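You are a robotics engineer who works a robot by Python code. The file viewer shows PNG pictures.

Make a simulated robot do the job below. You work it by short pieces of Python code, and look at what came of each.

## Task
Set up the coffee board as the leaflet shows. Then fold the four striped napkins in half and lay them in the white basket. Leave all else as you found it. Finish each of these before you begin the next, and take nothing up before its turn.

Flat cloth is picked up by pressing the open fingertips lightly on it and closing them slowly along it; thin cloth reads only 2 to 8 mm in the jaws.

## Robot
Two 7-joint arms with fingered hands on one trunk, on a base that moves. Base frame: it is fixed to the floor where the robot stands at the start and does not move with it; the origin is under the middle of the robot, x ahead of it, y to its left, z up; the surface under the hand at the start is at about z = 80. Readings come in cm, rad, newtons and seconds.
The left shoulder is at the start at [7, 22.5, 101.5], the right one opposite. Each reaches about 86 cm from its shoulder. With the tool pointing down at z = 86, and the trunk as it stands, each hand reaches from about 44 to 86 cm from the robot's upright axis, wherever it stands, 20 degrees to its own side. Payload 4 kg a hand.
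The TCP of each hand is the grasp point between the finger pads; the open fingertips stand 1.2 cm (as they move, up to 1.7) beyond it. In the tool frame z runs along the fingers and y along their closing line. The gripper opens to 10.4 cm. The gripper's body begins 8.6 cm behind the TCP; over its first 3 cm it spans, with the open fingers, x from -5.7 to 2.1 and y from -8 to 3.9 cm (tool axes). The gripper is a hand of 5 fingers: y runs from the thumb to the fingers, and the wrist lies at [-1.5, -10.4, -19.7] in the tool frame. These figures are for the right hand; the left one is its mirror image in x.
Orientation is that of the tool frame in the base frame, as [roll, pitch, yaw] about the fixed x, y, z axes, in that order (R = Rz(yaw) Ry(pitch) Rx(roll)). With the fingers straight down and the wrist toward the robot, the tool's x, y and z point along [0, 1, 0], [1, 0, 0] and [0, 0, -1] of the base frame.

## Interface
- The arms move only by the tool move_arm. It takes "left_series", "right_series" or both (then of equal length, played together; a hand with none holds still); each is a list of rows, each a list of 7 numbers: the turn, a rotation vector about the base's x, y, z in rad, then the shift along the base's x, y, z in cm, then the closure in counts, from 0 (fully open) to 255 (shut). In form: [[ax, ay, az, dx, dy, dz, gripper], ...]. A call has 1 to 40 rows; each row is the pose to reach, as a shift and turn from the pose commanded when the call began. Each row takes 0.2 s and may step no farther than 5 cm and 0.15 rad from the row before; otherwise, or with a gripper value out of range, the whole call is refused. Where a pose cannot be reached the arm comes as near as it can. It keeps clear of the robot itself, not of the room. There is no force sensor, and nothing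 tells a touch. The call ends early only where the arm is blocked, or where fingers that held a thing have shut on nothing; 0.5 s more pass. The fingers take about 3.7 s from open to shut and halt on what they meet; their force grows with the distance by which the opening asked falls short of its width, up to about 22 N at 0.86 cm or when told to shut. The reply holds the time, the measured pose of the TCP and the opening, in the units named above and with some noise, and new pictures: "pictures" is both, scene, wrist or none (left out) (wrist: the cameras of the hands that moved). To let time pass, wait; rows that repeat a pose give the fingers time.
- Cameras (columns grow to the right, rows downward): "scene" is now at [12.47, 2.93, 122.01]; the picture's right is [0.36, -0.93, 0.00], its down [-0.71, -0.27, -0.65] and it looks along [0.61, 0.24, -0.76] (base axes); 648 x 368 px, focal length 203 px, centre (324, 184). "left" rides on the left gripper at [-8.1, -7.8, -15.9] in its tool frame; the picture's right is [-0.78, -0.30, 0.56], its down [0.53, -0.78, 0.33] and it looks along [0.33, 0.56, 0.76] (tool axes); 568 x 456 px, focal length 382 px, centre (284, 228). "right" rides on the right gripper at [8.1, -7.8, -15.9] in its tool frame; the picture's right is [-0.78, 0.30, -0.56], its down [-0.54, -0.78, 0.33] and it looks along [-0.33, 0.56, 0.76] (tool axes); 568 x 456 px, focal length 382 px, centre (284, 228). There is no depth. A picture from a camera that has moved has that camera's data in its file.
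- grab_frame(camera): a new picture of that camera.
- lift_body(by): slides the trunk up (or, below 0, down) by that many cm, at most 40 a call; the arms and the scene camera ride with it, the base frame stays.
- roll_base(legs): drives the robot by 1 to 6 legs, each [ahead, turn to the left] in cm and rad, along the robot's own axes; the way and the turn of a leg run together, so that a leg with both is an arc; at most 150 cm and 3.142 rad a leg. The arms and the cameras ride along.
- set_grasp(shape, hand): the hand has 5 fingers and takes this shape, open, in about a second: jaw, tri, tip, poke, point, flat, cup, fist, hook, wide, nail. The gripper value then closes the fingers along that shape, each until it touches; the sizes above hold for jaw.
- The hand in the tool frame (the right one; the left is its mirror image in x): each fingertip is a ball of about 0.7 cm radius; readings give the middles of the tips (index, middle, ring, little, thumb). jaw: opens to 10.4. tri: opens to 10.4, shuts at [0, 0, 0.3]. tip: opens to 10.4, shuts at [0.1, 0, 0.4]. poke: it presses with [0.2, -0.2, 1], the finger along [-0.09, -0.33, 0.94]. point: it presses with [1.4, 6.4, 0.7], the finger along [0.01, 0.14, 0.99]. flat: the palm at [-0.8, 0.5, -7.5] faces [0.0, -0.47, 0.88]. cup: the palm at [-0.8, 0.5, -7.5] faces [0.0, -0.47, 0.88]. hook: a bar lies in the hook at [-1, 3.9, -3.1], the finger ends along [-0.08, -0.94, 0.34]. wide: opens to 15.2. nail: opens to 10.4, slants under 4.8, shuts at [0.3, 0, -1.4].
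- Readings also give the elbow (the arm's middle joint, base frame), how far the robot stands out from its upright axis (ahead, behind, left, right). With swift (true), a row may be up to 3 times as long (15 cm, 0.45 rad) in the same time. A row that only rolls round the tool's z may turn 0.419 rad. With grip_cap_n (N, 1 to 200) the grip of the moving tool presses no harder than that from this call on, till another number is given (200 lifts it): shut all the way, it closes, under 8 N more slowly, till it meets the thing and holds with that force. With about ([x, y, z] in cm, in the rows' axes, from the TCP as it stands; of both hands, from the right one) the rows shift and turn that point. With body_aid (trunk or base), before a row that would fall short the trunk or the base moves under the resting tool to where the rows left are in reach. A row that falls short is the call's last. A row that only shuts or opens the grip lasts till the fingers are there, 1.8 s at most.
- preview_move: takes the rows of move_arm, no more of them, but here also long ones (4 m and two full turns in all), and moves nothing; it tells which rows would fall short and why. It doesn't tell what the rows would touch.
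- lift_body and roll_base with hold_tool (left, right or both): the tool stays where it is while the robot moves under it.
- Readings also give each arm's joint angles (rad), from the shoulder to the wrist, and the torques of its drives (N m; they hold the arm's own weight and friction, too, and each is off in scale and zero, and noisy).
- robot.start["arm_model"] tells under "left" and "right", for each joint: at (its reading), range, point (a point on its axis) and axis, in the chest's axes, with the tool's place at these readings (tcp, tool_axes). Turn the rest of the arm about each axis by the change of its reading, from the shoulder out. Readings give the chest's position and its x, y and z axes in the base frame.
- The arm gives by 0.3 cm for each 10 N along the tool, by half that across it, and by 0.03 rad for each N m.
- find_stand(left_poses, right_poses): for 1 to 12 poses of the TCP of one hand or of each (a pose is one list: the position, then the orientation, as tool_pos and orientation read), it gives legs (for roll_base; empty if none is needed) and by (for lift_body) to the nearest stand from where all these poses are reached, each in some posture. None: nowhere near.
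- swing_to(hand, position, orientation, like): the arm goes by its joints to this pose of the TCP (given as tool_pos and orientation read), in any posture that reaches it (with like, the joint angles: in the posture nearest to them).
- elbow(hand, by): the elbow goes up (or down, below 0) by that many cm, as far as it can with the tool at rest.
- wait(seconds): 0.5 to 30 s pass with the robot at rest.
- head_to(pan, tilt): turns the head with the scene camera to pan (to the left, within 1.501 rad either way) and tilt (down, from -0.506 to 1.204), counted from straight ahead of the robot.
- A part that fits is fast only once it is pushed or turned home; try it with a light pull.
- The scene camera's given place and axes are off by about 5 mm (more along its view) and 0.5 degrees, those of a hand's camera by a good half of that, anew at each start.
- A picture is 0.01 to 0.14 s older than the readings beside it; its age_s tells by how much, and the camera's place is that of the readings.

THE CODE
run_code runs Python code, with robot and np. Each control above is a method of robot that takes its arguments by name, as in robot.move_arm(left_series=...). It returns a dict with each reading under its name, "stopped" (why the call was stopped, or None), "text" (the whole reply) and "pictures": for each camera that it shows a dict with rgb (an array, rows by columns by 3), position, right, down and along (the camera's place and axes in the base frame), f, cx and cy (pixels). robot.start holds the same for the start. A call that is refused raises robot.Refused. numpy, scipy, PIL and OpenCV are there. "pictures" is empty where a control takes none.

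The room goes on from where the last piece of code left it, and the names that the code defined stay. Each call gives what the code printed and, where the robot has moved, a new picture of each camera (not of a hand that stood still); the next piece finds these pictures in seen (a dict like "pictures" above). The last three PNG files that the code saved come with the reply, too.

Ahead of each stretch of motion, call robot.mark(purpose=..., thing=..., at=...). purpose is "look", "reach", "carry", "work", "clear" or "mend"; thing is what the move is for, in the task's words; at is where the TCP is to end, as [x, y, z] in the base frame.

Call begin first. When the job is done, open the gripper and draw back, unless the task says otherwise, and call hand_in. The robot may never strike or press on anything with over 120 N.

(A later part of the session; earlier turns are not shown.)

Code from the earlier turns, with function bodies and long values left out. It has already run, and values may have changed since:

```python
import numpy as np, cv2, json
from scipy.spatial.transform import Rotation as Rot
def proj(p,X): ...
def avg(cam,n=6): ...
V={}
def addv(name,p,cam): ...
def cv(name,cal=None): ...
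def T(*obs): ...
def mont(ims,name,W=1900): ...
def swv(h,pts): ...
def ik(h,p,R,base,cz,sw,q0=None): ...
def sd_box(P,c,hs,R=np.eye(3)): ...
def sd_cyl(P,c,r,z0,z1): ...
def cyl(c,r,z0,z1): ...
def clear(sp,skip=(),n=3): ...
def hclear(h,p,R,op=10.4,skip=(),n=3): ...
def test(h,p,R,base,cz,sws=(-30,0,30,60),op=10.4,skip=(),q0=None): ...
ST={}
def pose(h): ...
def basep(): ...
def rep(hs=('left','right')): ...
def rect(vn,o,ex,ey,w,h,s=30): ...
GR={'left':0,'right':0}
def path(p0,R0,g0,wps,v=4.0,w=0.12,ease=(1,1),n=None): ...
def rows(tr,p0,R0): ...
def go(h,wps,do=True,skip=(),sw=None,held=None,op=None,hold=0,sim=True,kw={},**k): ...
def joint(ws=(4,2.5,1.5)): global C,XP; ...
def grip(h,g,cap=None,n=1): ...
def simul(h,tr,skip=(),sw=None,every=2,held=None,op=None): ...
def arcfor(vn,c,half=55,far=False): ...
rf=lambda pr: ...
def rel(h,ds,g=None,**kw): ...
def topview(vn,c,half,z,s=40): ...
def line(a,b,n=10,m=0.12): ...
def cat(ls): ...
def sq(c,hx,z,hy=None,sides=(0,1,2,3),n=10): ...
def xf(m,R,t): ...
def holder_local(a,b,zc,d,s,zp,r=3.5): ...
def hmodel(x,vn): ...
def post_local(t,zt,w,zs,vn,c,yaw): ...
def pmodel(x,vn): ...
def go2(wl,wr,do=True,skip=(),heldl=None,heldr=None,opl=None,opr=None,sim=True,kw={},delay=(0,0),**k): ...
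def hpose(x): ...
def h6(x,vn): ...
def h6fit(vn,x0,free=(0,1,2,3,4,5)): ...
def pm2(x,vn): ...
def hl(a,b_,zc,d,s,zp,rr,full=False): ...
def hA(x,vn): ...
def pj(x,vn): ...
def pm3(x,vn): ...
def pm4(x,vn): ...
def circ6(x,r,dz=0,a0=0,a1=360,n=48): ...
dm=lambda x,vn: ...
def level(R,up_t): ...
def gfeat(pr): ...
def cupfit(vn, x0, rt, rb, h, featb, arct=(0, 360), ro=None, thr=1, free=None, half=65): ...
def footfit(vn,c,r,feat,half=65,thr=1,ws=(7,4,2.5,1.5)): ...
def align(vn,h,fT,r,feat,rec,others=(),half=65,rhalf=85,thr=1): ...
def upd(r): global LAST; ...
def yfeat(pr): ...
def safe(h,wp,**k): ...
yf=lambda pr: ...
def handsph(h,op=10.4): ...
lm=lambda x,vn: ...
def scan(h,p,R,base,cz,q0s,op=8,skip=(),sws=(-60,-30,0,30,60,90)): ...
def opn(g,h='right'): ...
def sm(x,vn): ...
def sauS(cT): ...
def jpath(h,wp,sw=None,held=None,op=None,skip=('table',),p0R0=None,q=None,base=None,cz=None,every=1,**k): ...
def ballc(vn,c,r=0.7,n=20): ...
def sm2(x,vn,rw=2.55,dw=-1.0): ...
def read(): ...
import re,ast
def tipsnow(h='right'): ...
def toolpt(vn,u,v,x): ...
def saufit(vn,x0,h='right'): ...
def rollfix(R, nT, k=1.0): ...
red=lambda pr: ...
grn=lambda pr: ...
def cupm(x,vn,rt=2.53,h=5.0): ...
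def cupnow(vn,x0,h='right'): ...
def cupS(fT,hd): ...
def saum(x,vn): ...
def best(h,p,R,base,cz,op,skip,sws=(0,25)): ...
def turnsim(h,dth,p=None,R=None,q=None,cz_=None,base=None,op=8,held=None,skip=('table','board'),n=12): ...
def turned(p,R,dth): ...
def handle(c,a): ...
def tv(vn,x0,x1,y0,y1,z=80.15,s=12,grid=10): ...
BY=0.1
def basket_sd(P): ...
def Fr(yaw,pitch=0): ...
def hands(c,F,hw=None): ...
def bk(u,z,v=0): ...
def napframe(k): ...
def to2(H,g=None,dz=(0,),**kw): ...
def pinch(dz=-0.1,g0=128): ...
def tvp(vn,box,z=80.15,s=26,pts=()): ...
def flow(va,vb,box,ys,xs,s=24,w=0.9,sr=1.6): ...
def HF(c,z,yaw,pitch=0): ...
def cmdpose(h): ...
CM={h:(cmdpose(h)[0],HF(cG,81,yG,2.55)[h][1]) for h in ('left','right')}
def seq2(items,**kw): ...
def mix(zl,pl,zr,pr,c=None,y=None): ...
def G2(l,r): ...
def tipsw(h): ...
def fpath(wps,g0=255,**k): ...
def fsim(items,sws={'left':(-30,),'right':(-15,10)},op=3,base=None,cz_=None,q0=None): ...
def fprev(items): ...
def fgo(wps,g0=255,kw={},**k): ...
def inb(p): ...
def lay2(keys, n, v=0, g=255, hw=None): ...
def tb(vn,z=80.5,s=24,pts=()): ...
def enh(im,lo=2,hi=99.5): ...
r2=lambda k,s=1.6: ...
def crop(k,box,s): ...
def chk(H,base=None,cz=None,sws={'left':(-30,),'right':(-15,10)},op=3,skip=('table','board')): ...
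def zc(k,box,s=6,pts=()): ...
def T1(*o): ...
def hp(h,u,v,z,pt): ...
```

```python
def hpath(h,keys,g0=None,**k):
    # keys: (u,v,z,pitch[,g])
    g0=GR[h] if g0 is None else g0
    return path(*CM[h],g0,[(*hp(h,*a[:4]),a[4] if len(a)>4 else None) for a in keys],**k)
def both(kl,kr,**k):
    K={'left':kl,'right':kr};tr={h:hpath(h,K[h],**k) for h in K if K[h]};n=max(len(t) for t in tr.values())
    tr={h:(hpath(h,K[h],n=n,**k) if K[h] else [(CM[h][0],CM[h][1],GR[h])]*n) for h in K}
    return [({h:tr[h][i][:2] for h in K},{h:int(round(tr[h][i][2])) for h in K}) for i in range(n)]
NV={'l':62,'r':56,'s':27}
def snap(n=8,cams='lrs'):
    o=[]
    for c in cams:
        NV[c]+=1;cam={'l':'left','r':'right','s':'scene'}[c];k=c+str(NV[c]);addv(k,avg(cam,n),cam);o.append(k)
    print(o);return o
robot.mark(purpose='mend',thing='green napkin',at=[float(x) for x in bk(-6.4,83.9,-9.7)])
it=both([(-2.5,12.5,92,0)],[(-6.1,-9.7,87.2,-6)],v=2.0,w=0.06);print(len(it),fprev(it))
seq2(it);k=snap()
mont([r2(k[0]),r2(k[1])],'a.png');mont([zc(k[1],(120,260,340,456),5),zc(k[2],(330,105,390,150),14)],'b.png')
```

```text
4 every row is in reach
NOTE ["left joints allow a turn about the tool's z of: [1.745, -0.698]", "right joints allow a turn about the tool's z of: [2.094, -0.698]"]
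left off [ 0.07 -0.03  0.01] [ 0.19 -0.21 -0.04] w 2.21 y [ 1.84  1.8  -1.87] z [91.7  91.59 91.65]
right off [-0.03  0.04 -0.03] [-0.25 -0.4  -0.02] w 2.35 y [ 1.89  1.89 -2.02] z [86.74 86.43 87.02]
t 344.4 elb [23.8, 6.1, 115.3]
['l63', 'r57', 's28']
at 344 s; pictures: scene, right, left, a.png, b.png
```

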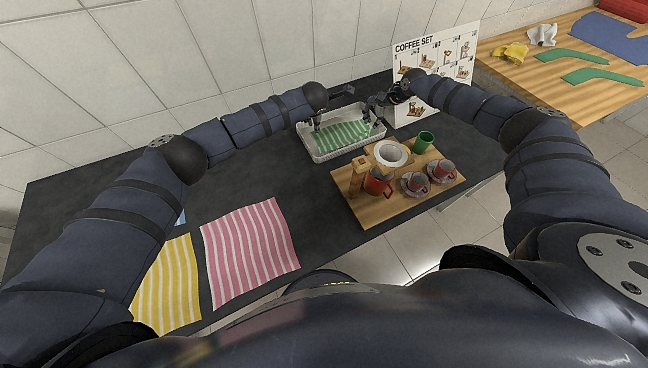

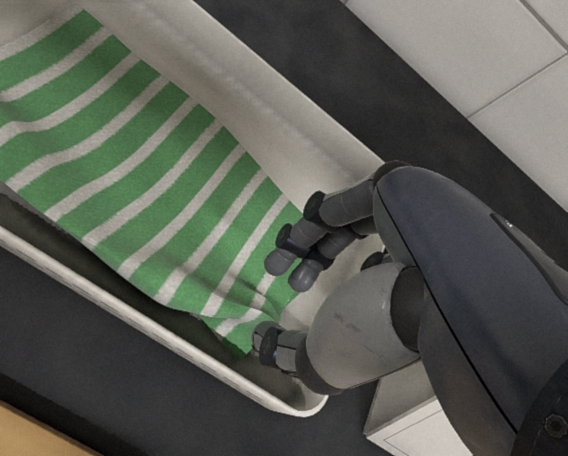

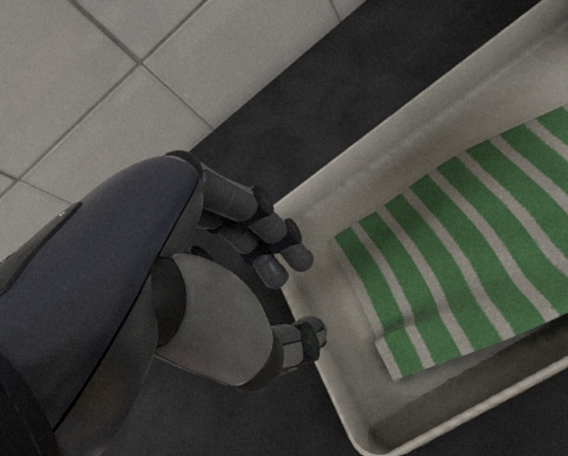

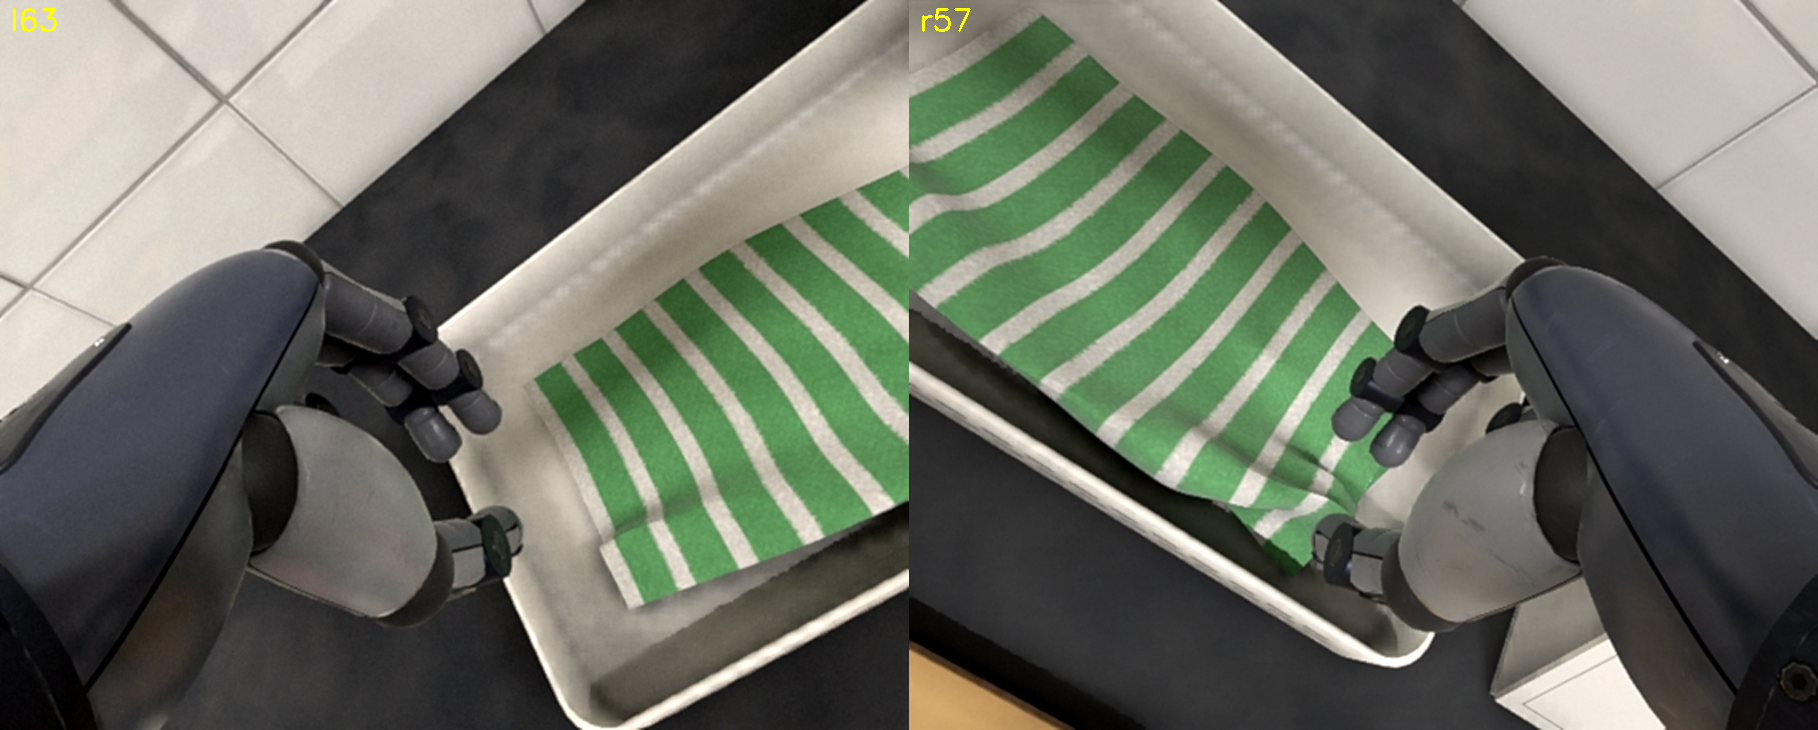

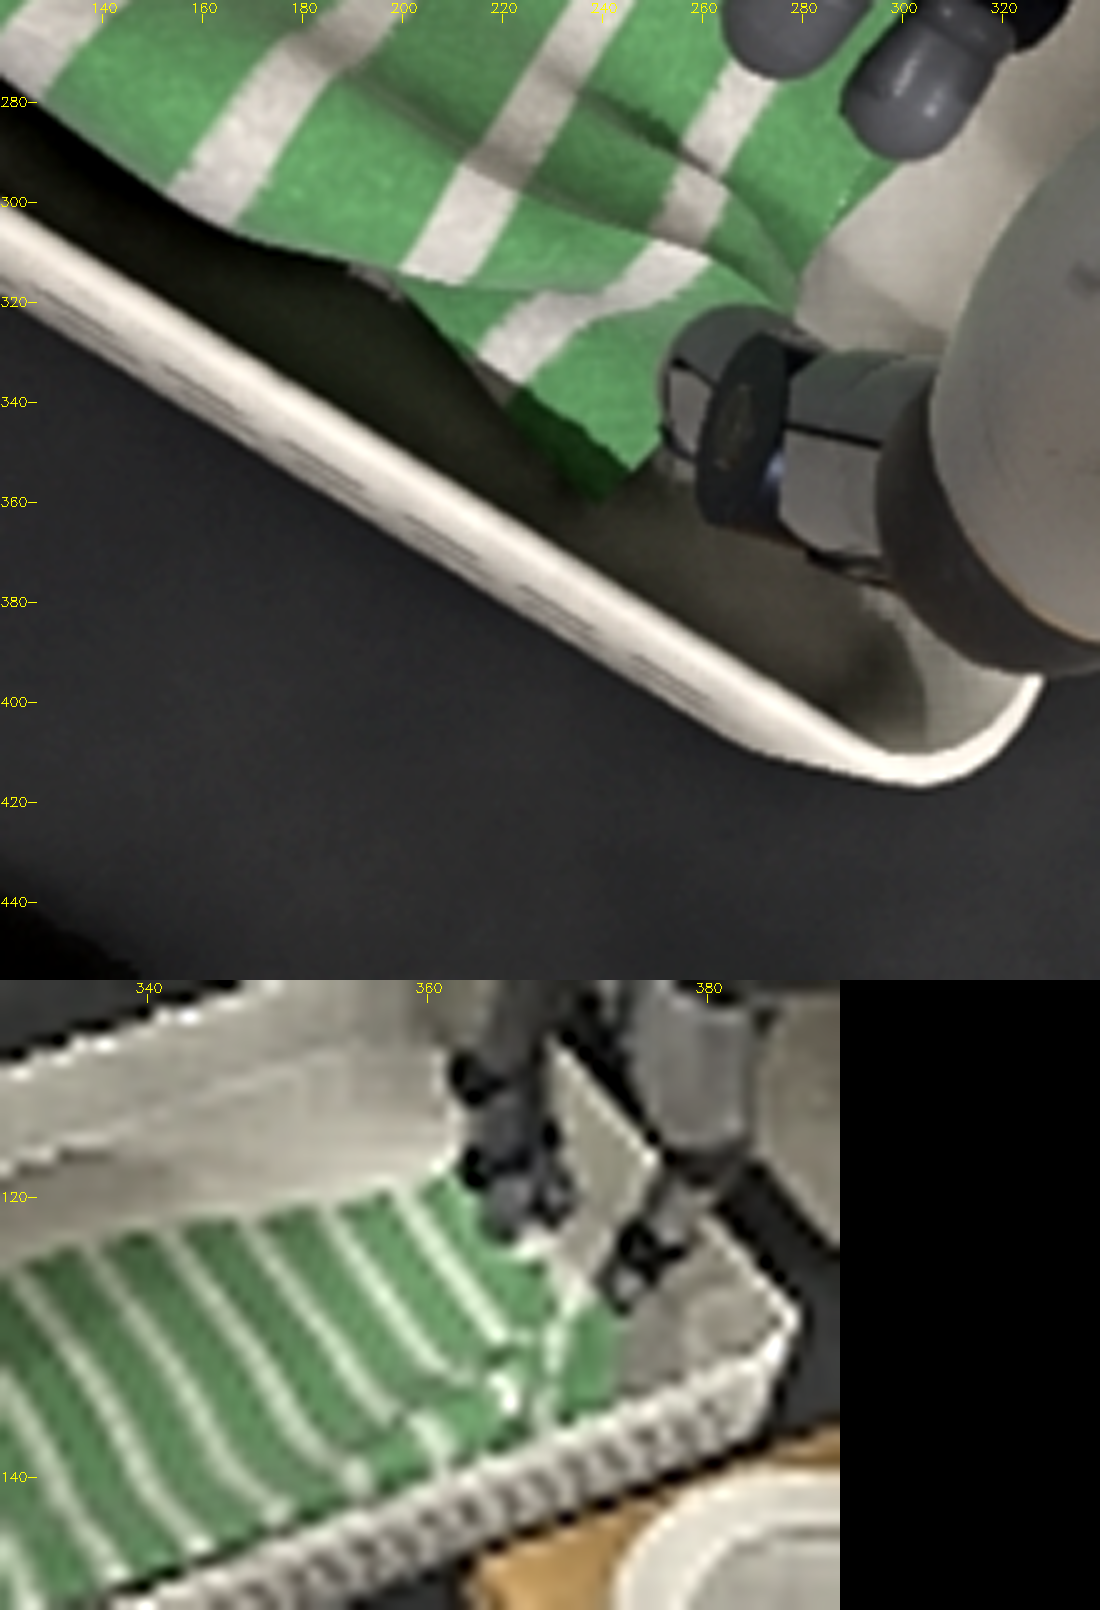

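```python
print('apex stripe L',T1(('r56',201,339.5),('r57',250,307.5)))
print('apex stripe R',T1(('r56',211,342.5),('r57',261,311)))
print('stripe2 L',T1(('r56',164,326.5),('r57',212,292.5)))
print('stripe2 fold',T1(('r56',152,347),('r57',200,313.5)))
print('mid step',T1(('r56',216,328.5),('r57',264,296)))
print('near bend',T1(('r56',198,384),('r57',245,354)))
print('near stripe',T1(('r56',178,368),('r57',225,336.5)))
print('near end',T1(('r56',192,391),('r57',239,360)))
print('tips',[np.round(inb(x),2) for x in tipsw('right')])
```

```text
apex stripe L (array([-6.03, -9.35, 83.  ]), np.float64(0.1))
apex stripe R (array([-6.01, -9.91, 83.53]), np.float64(0.1))
stripe2 L (array([-6.66, -6.85, 83.36]), np.float64(0.2))
stripe2 fold (array([-7.98, -6.94, 83.17]), np.float64(0.3))
mid step (array([ -4.5 , -10.12,  81.86]), np.float64(0.3))
near bend (array([ -7.94, -11.21,  80.55]), np.float64(0.2))
near stripe (array([-7.83, -9.35, 81.13]), np.float64(0.0))
near end (array([ -8.42, -11.14,  80.27]), np.float64(0.3))
tips [array([-4.37, -8.54, 86.74]), array([ -4.22, -10.3 ,  86.43]), array([-8.17, -9.79, 87.02])]
at 344 s; pictures: none, as the robot has not moved
```

```python
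print(chk({'right':hp('right',-5.95,-9.8,82.75,-12)},op=2.3))
it=both(None,[(-5.95,-9.8,82.75,-12)],v=1.6,w=0.05)
it+=[(it[-1][0],{'left':200,'right':g}) for g in (215,230,255)]
print(len(it),fprev(it))
def seq1(h,items,**kw):
    i=0
    while i<len(items):
        r=upd(robot.move_arm(**{h+'_series':rows([(H[h][0],H[h][1],g[h]) for H,g in items[i:]],*CM[h])},**kw))
        if not r['stopped']: CM[h]=items[-1][0][h];break
        print('stop',r['stopped'],ST[h+'_gripper_width']);CM[h]=cmdpose(h)
        if 'left the tool' not in r['stopped']: break
        i+=int(re.search(r'row (\d+)',r['stopped']).group(1))
    H,g=items[-1];GR[h]=g[h];p,R=pose(h)
    print(h,'off',p-H[h][0],np.degrees(Rot.from_matrix(R@H[h][1].T).as_rotvec()),'w',ST[h+'_gripper_width'],'t',ST['time_s']);return r
seq1('right',it);k=snap(cams='rs')
mont([r2(k[0]),zc(k[0],(180,230,340,380),5),zc(k[1],(330,105,390,150),14)],'b.png')
```

```text
r-15: e0.00 q4 0.85 [(0.7, 'basket', 29), (5.8, 'leaflet', 40), (6.8, 'holder', 55)]
   r10: e0.00 q4 0.85 [(0.7, 'basket', 29), (5.8, 'leaflet', 40), (8.1, 'holder', 54)]
8 every row is in reach
NOTE ["right joints allow a turn about the tool's z of: [1.745, -0.349]"]
right off [-0.05  0.01 -0.06] [-0.15 -0.49  0.12] w 0.85 t 347.4
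['r58', 's29']
at 347 s; pictures: scene, right, b.png
```

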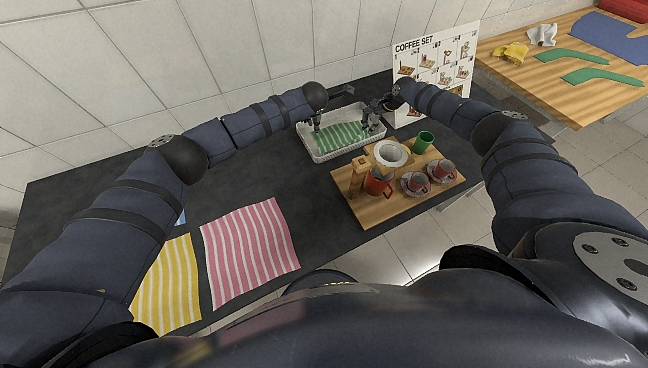

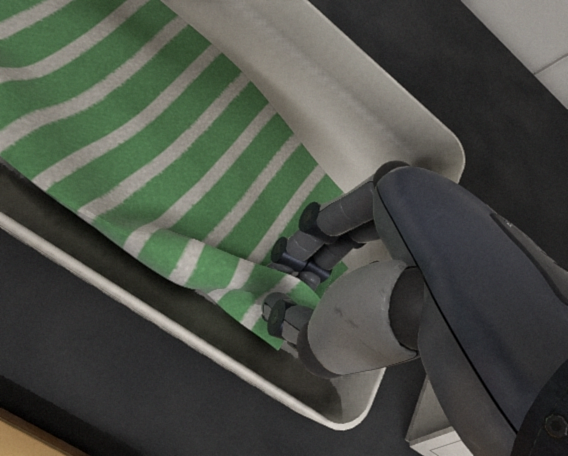

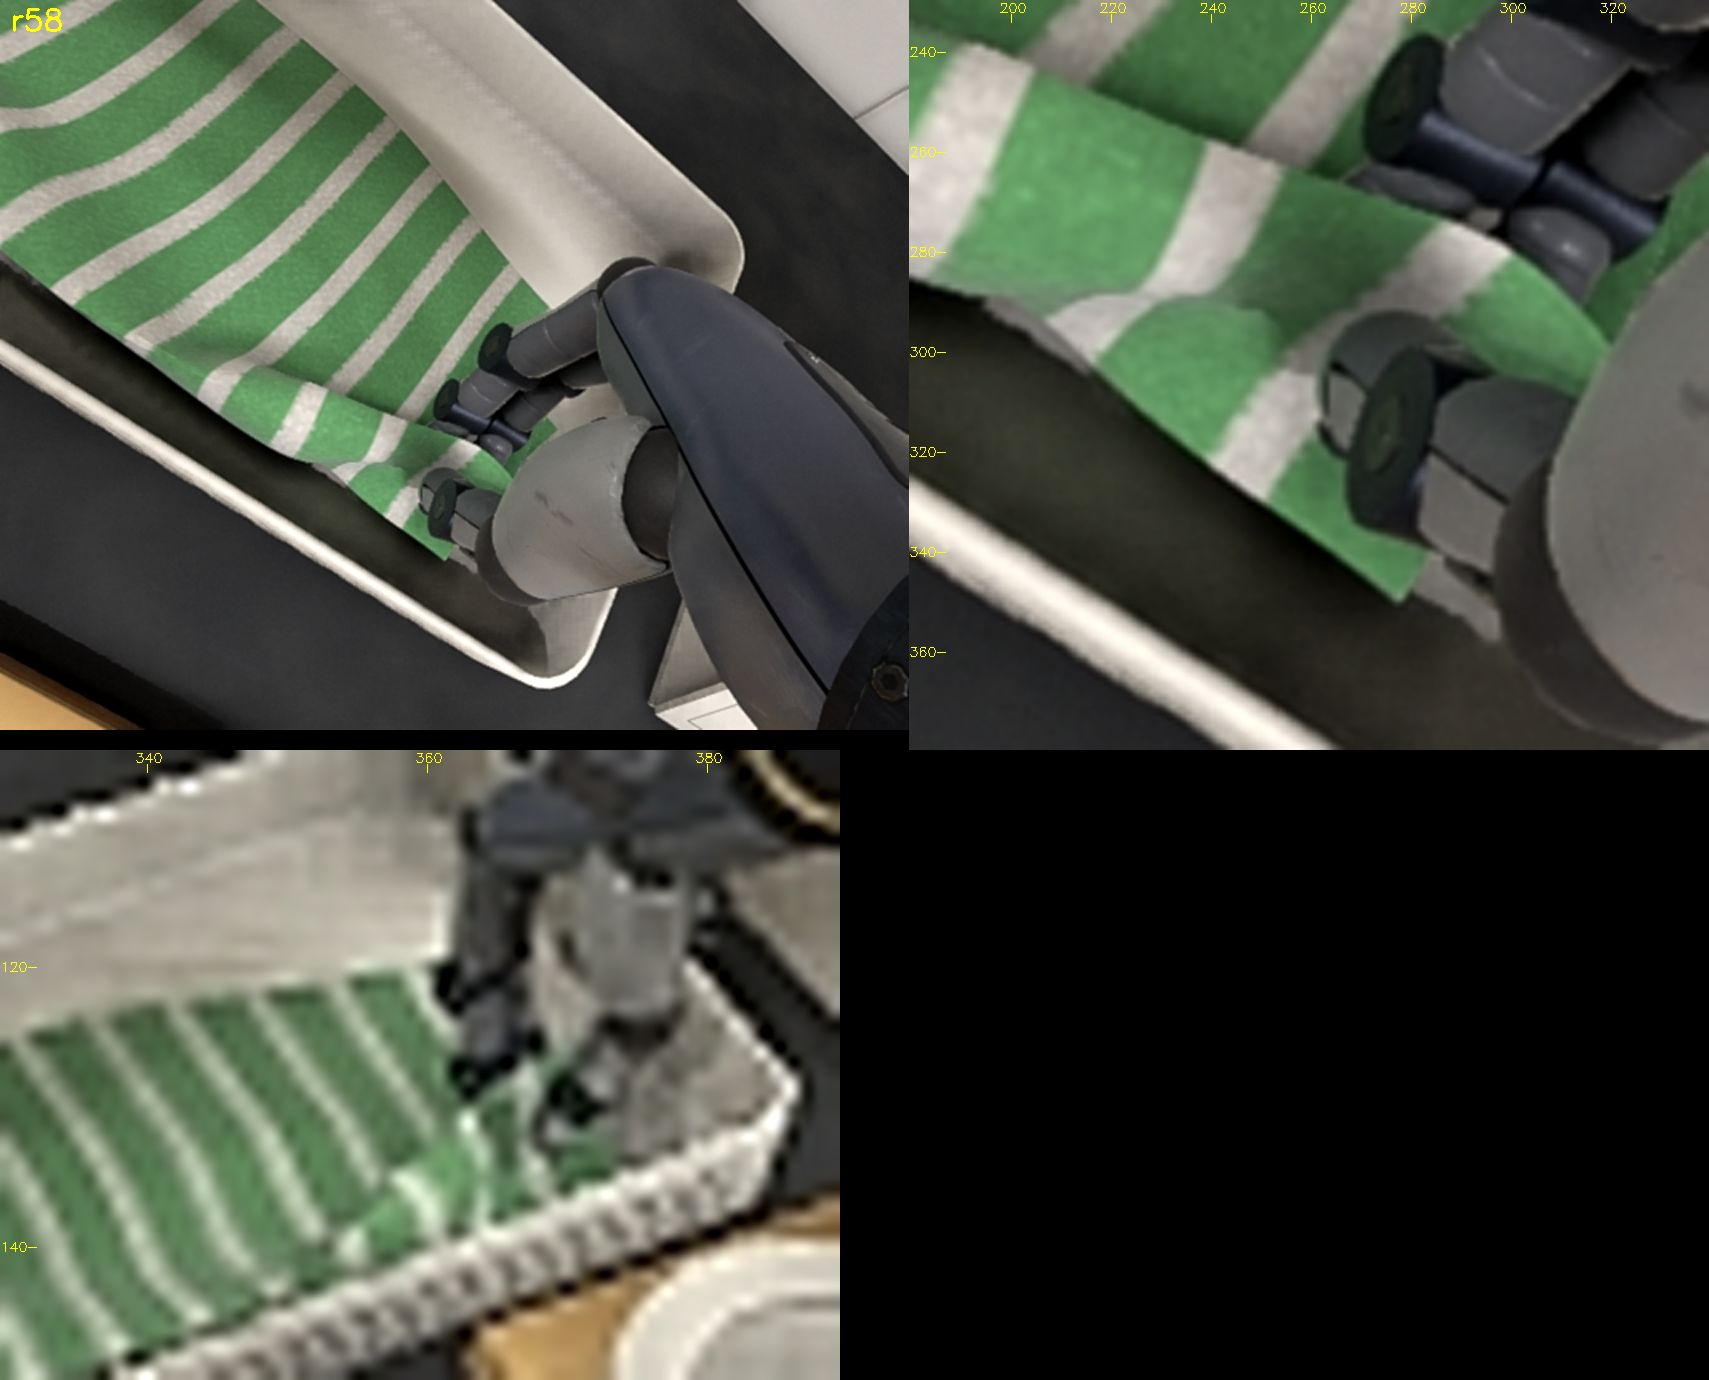

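```python
robot.mark(purpose='mend',thing='green napkin',at=[float(x) for x in bk(0.5,90.3,-7.8)])
it=both(None,[(-4.3,-9.2,86.8,-2),(0.5,-7.8,90.3,12)],v=1.8,w=0.06)
print(len(it),fprev(it))
seq1('right',it);k=snap()
mont([r2(k[0]),r2(k[1]),zc(k[2],(300,95,390,160),12)],'b.png')
```

```text
9 every row is in reach
NOTE ["right joints allow a turn about the tool's z of: [0.0, 0.0]"]
right off [-0.06  0.   -0.04] [-0.21 -0.04 -0.02] w 0.78 t 349.5
['l64', 'r59', 's30']
at 350 s; pictures: scene, right, b.png
```

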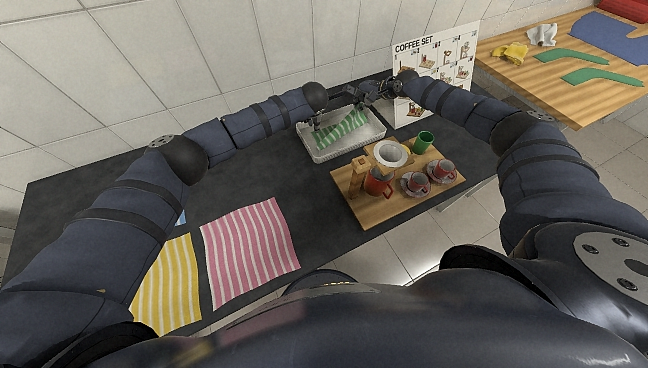

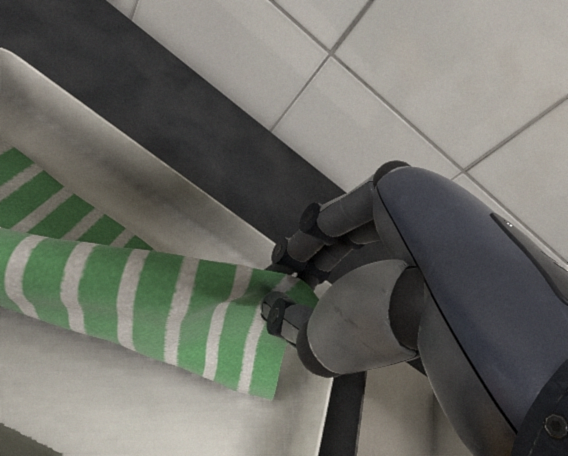

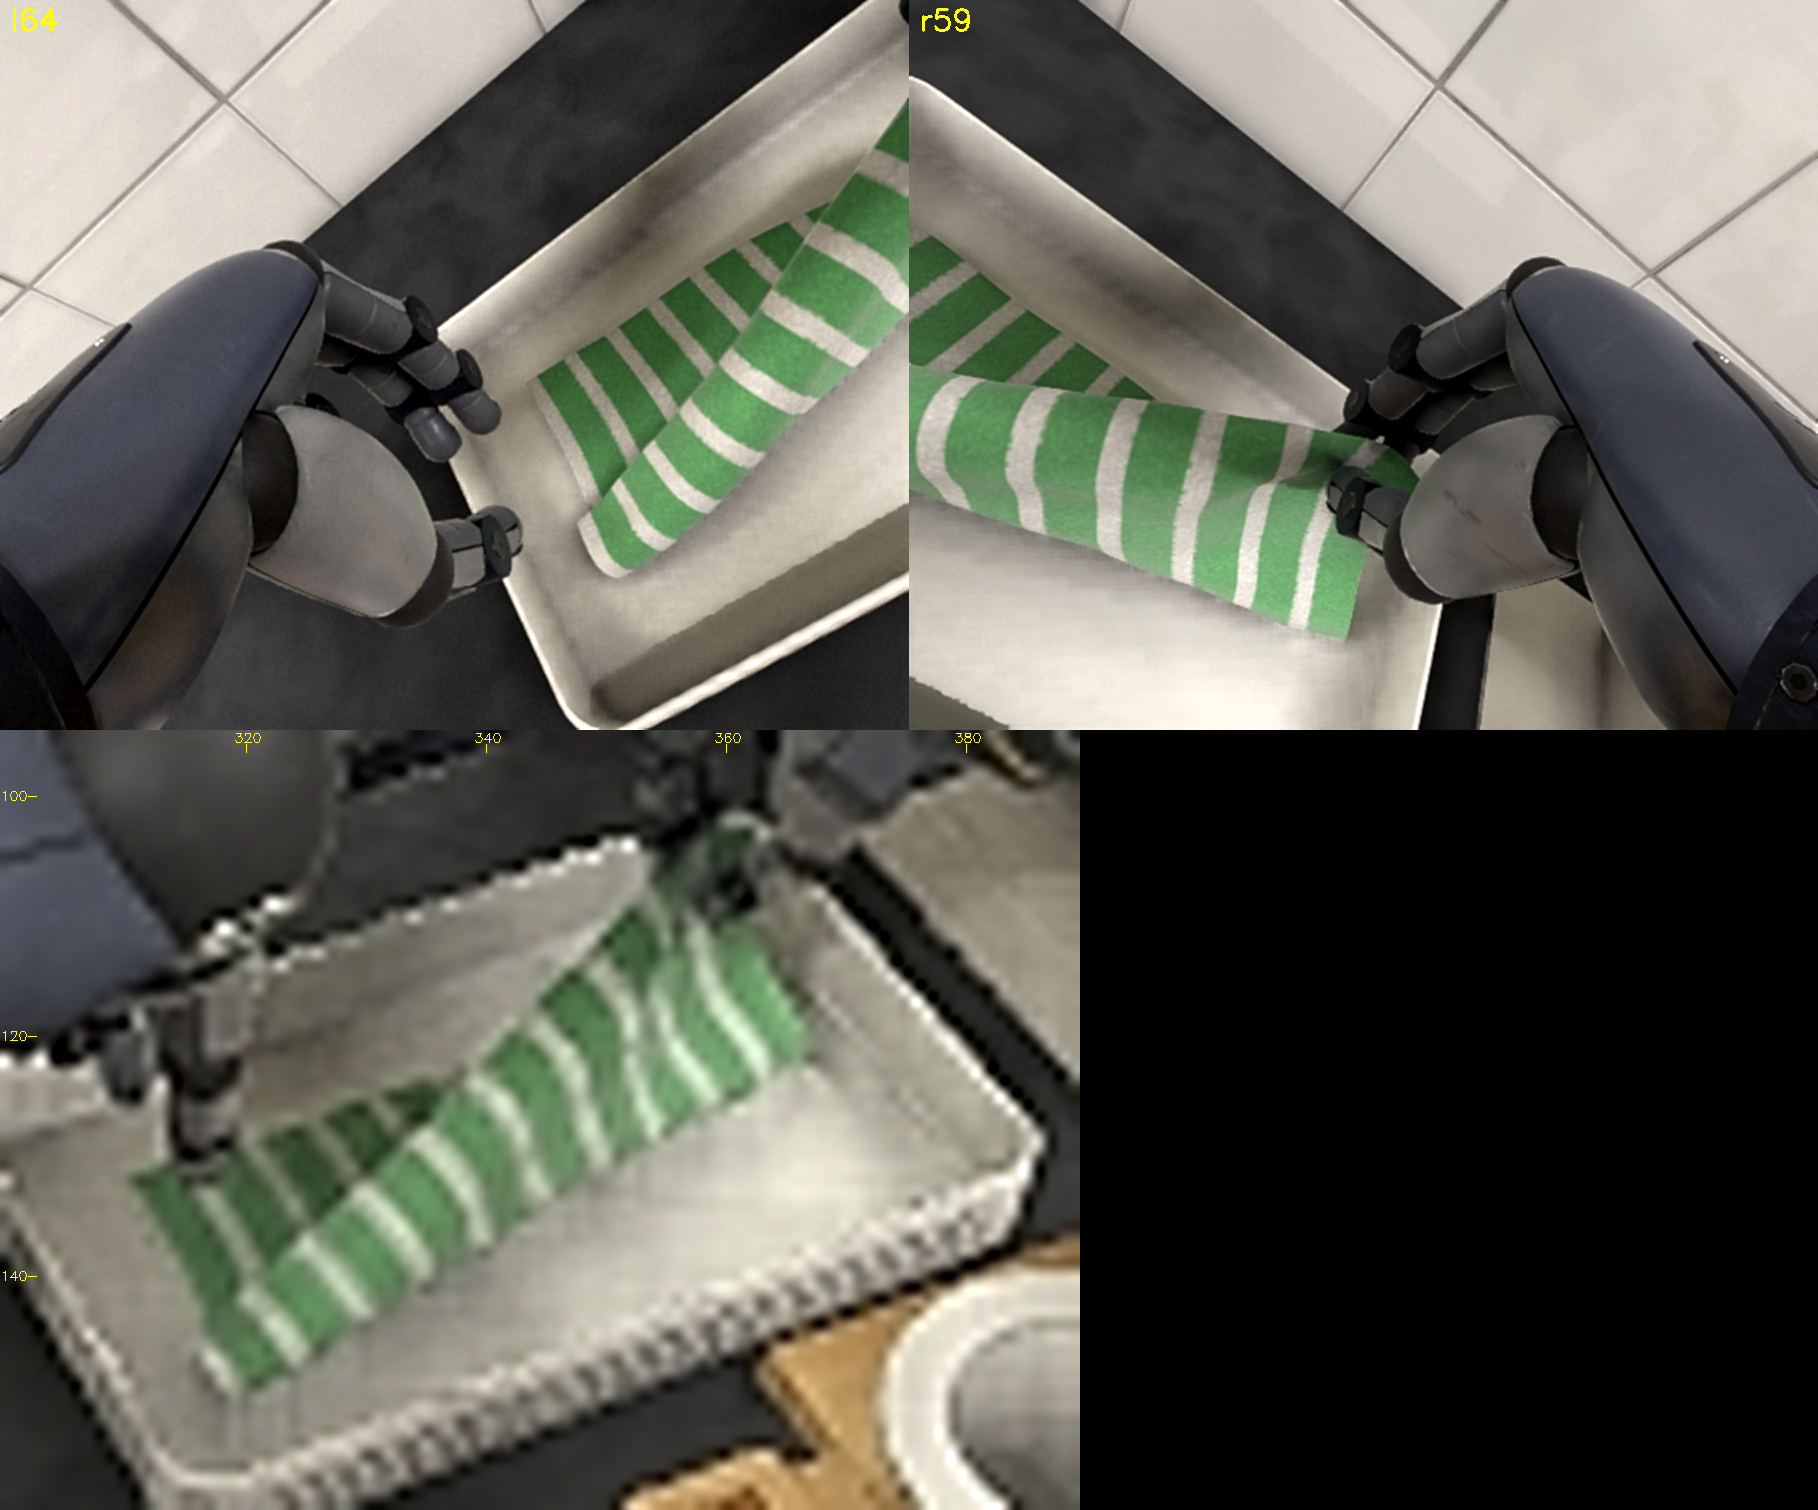

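```python
addv('l64',avg('left',16),'left');addv('s30',avg('scene',16),'scene')
print('under corner',T1(('r59',273,399),('s30',366.6,121.5)))
mont([zc('l64',(320,220,470,380),6),zc('r59',(180,250,330,420),5),zc('s30',(305,122,345,155),18),zc('s30',(340,98,380,131),18)],'b.png')
```

```text
under corner (array([  0.43, -13.18,  81.02]), np.float64(2.6))
at 350 s; pictures: b.png
```

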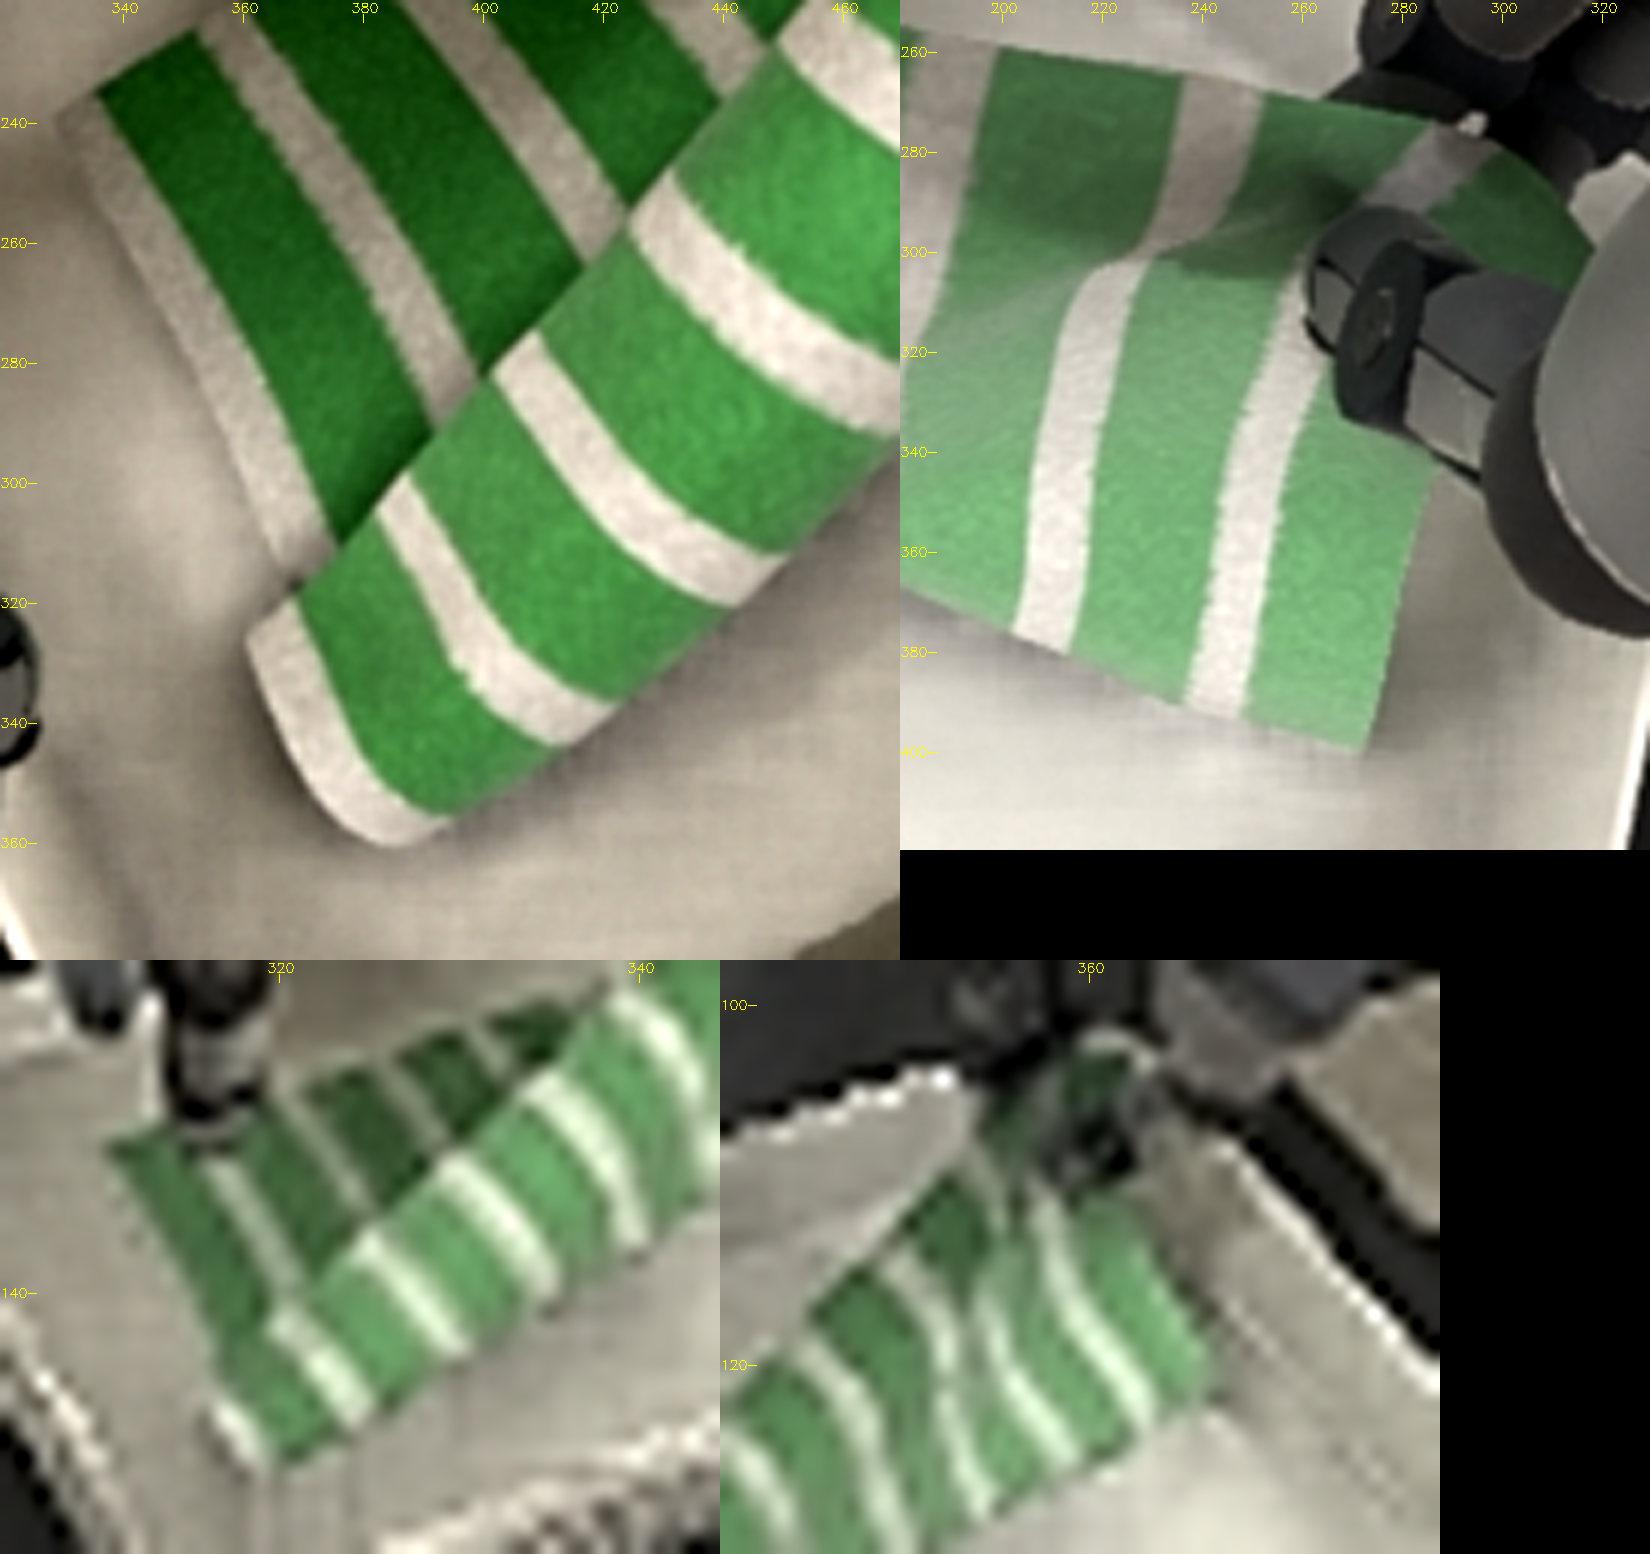

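```python
robot.mark(purpose='mend',thing='green napkin',at=[float(x) for x in bk(5,91.4,-7)])
it=both(None,[(5,-7,91.4,22)],v=1.8,w=0.06)
print(len(it),fprev(it))
seq1('right',it);k=snap()
mont([r2(k[0]),r2(k[1]),zc(k[2],(300,90,390,160),12)],'b.png')
```

```text
5 every row is in reach
NOTE ["right joints allow a turn about the tool's z of: [0.0, 0.0]"]
right off [-0.04  0.03 -0.03] [-0.29 -0.21  0.08] w 0.78 t 351.1
['l65', 'r60', 's31']
at 351 s; pictures: scene, right, b.png
```

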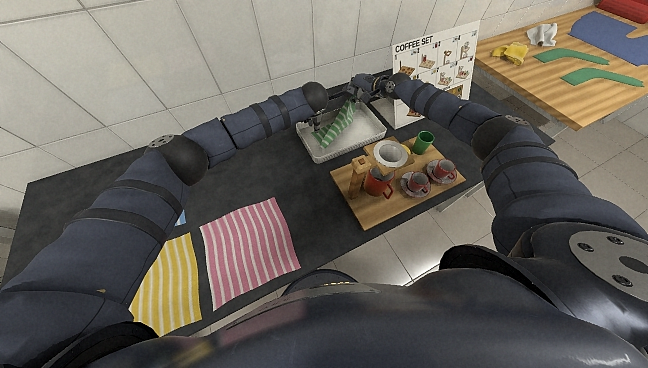

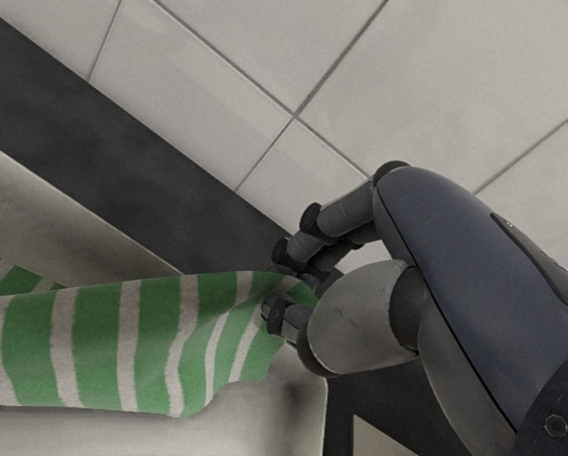

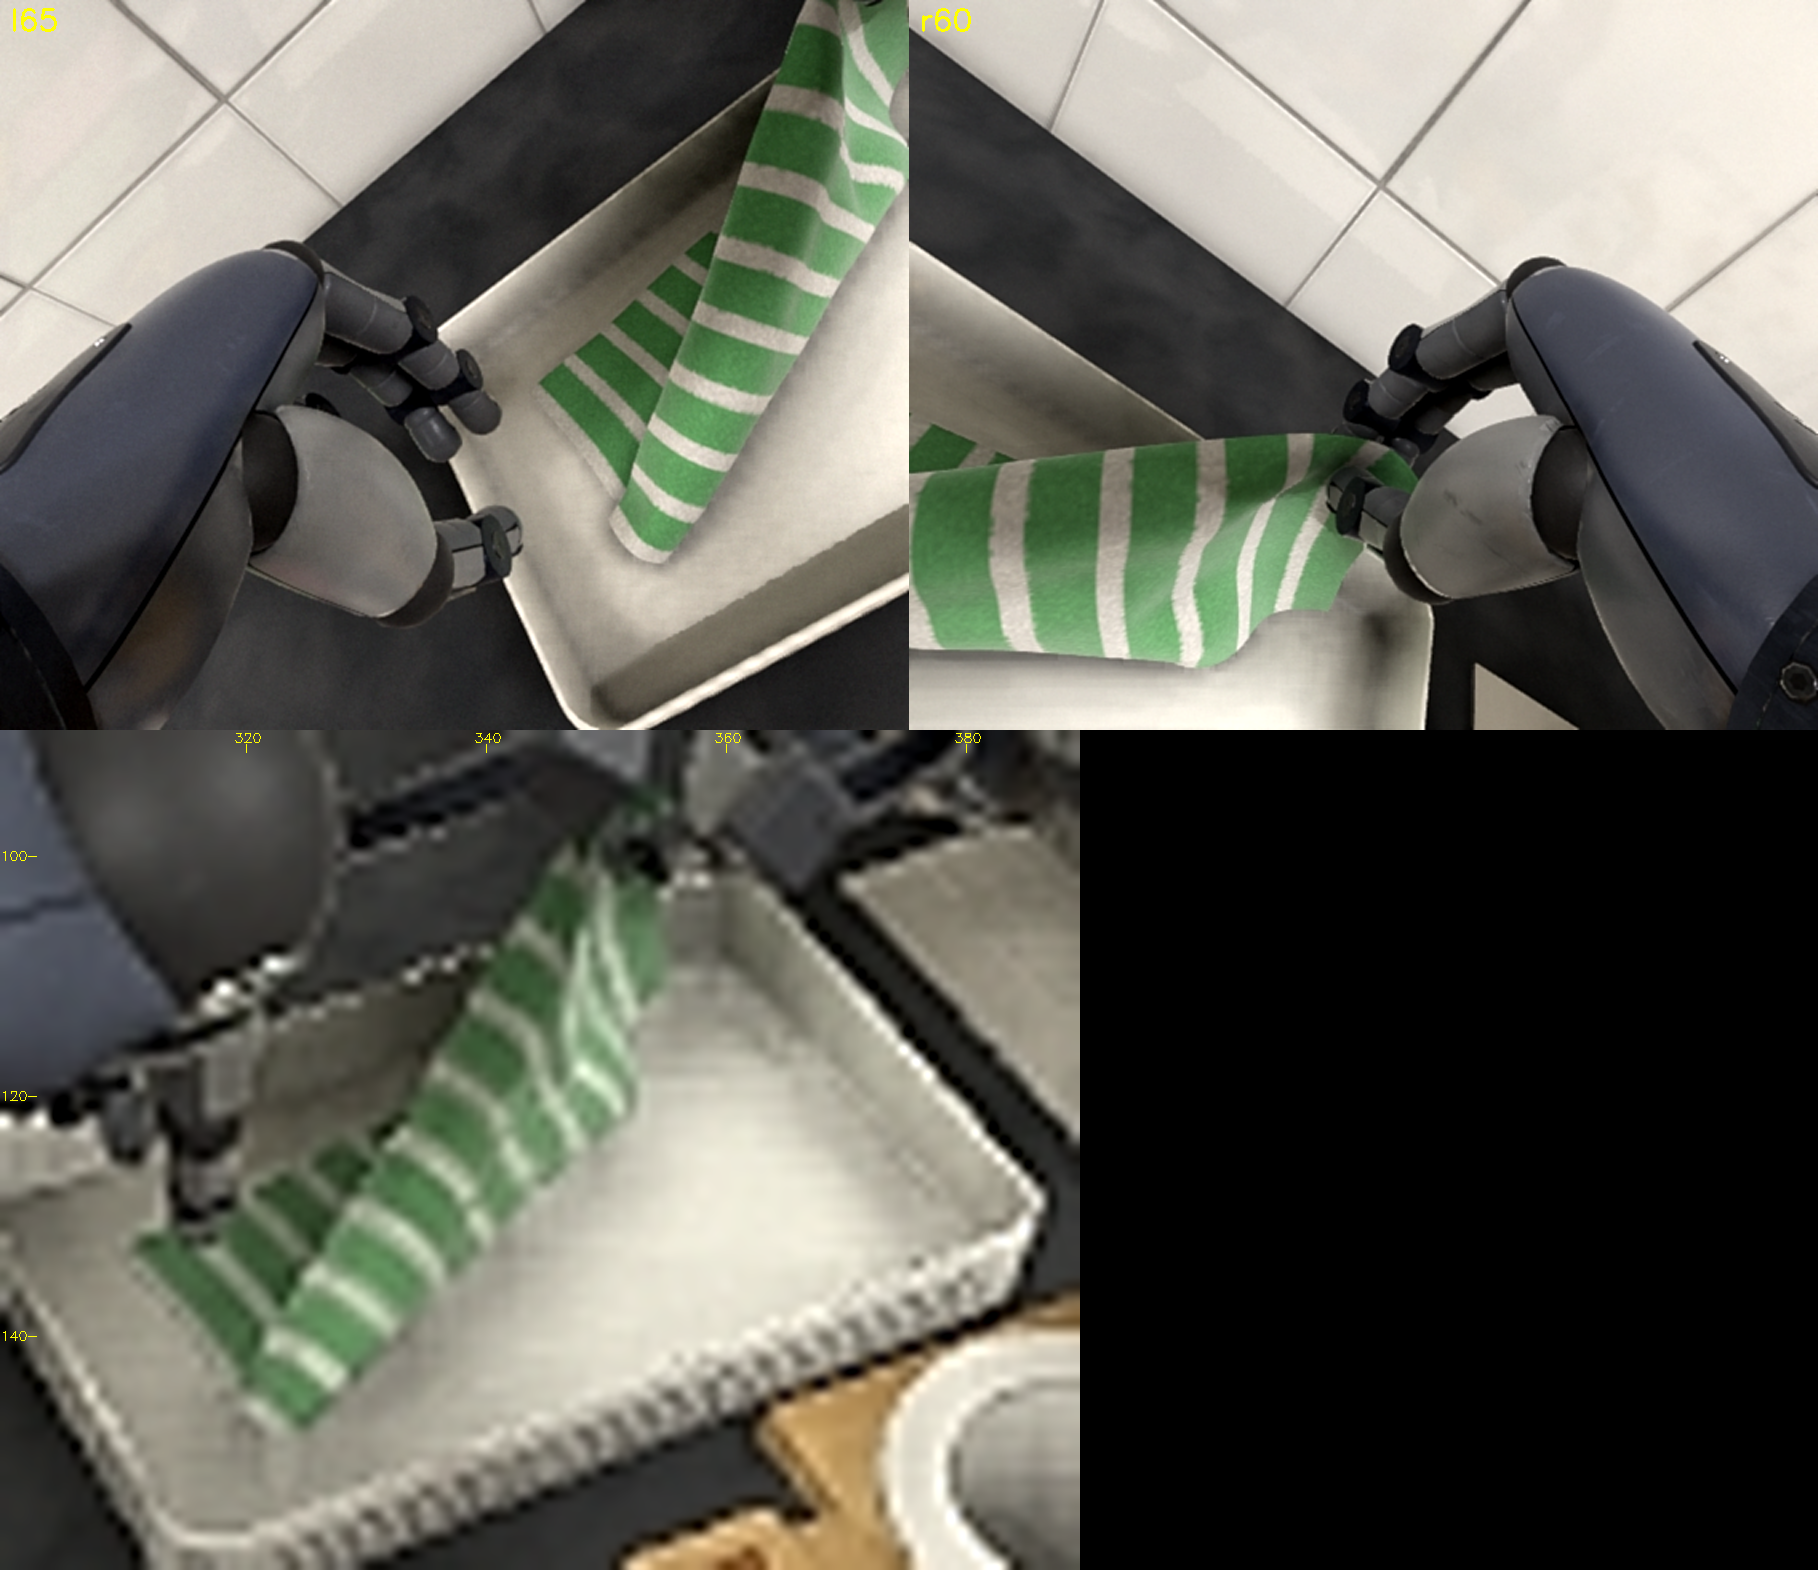

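```python
robot.mark(purpose='mend',thing='green napkin',at=[float(x) for x in bk(-3,86.5,-9.8)])
it=both(None,[(1.3,-8.2,90.0,19),(-3,-9.8,86.5,12)],v=1.6,w=0.06)
print(len(it),fprev(it),chk({'right':it[-1][0]['right']}))
seq1('right',it);k=snap()
mont([r2(k[0]),r2(k[1]),zc(k[2],(300,90,390,160),12)],'b.png')
```

```text
8 every row is in reach r-15: e0.00 q4 1.15 [(3.9, 'basket', 29), (4.9, 'holder', 47), (5.9, 'leaflet', 18)]
   r10: e0.00 q4 1.15 [(3.9, 'basket', 29), (4.9, 'holder', 47), (5.9, 'leaflet', 18)]
NOTE ["right joints allow a turn about the tool's z of: [0.0, 0.0]"]
right off [-0.03  0.   -0.01] [-0.17 -0.21 -0.03] w 0.78 t 353.2
['l66', 'r61', 's32']
at 353 s; pictures: scene, right, b.png
```

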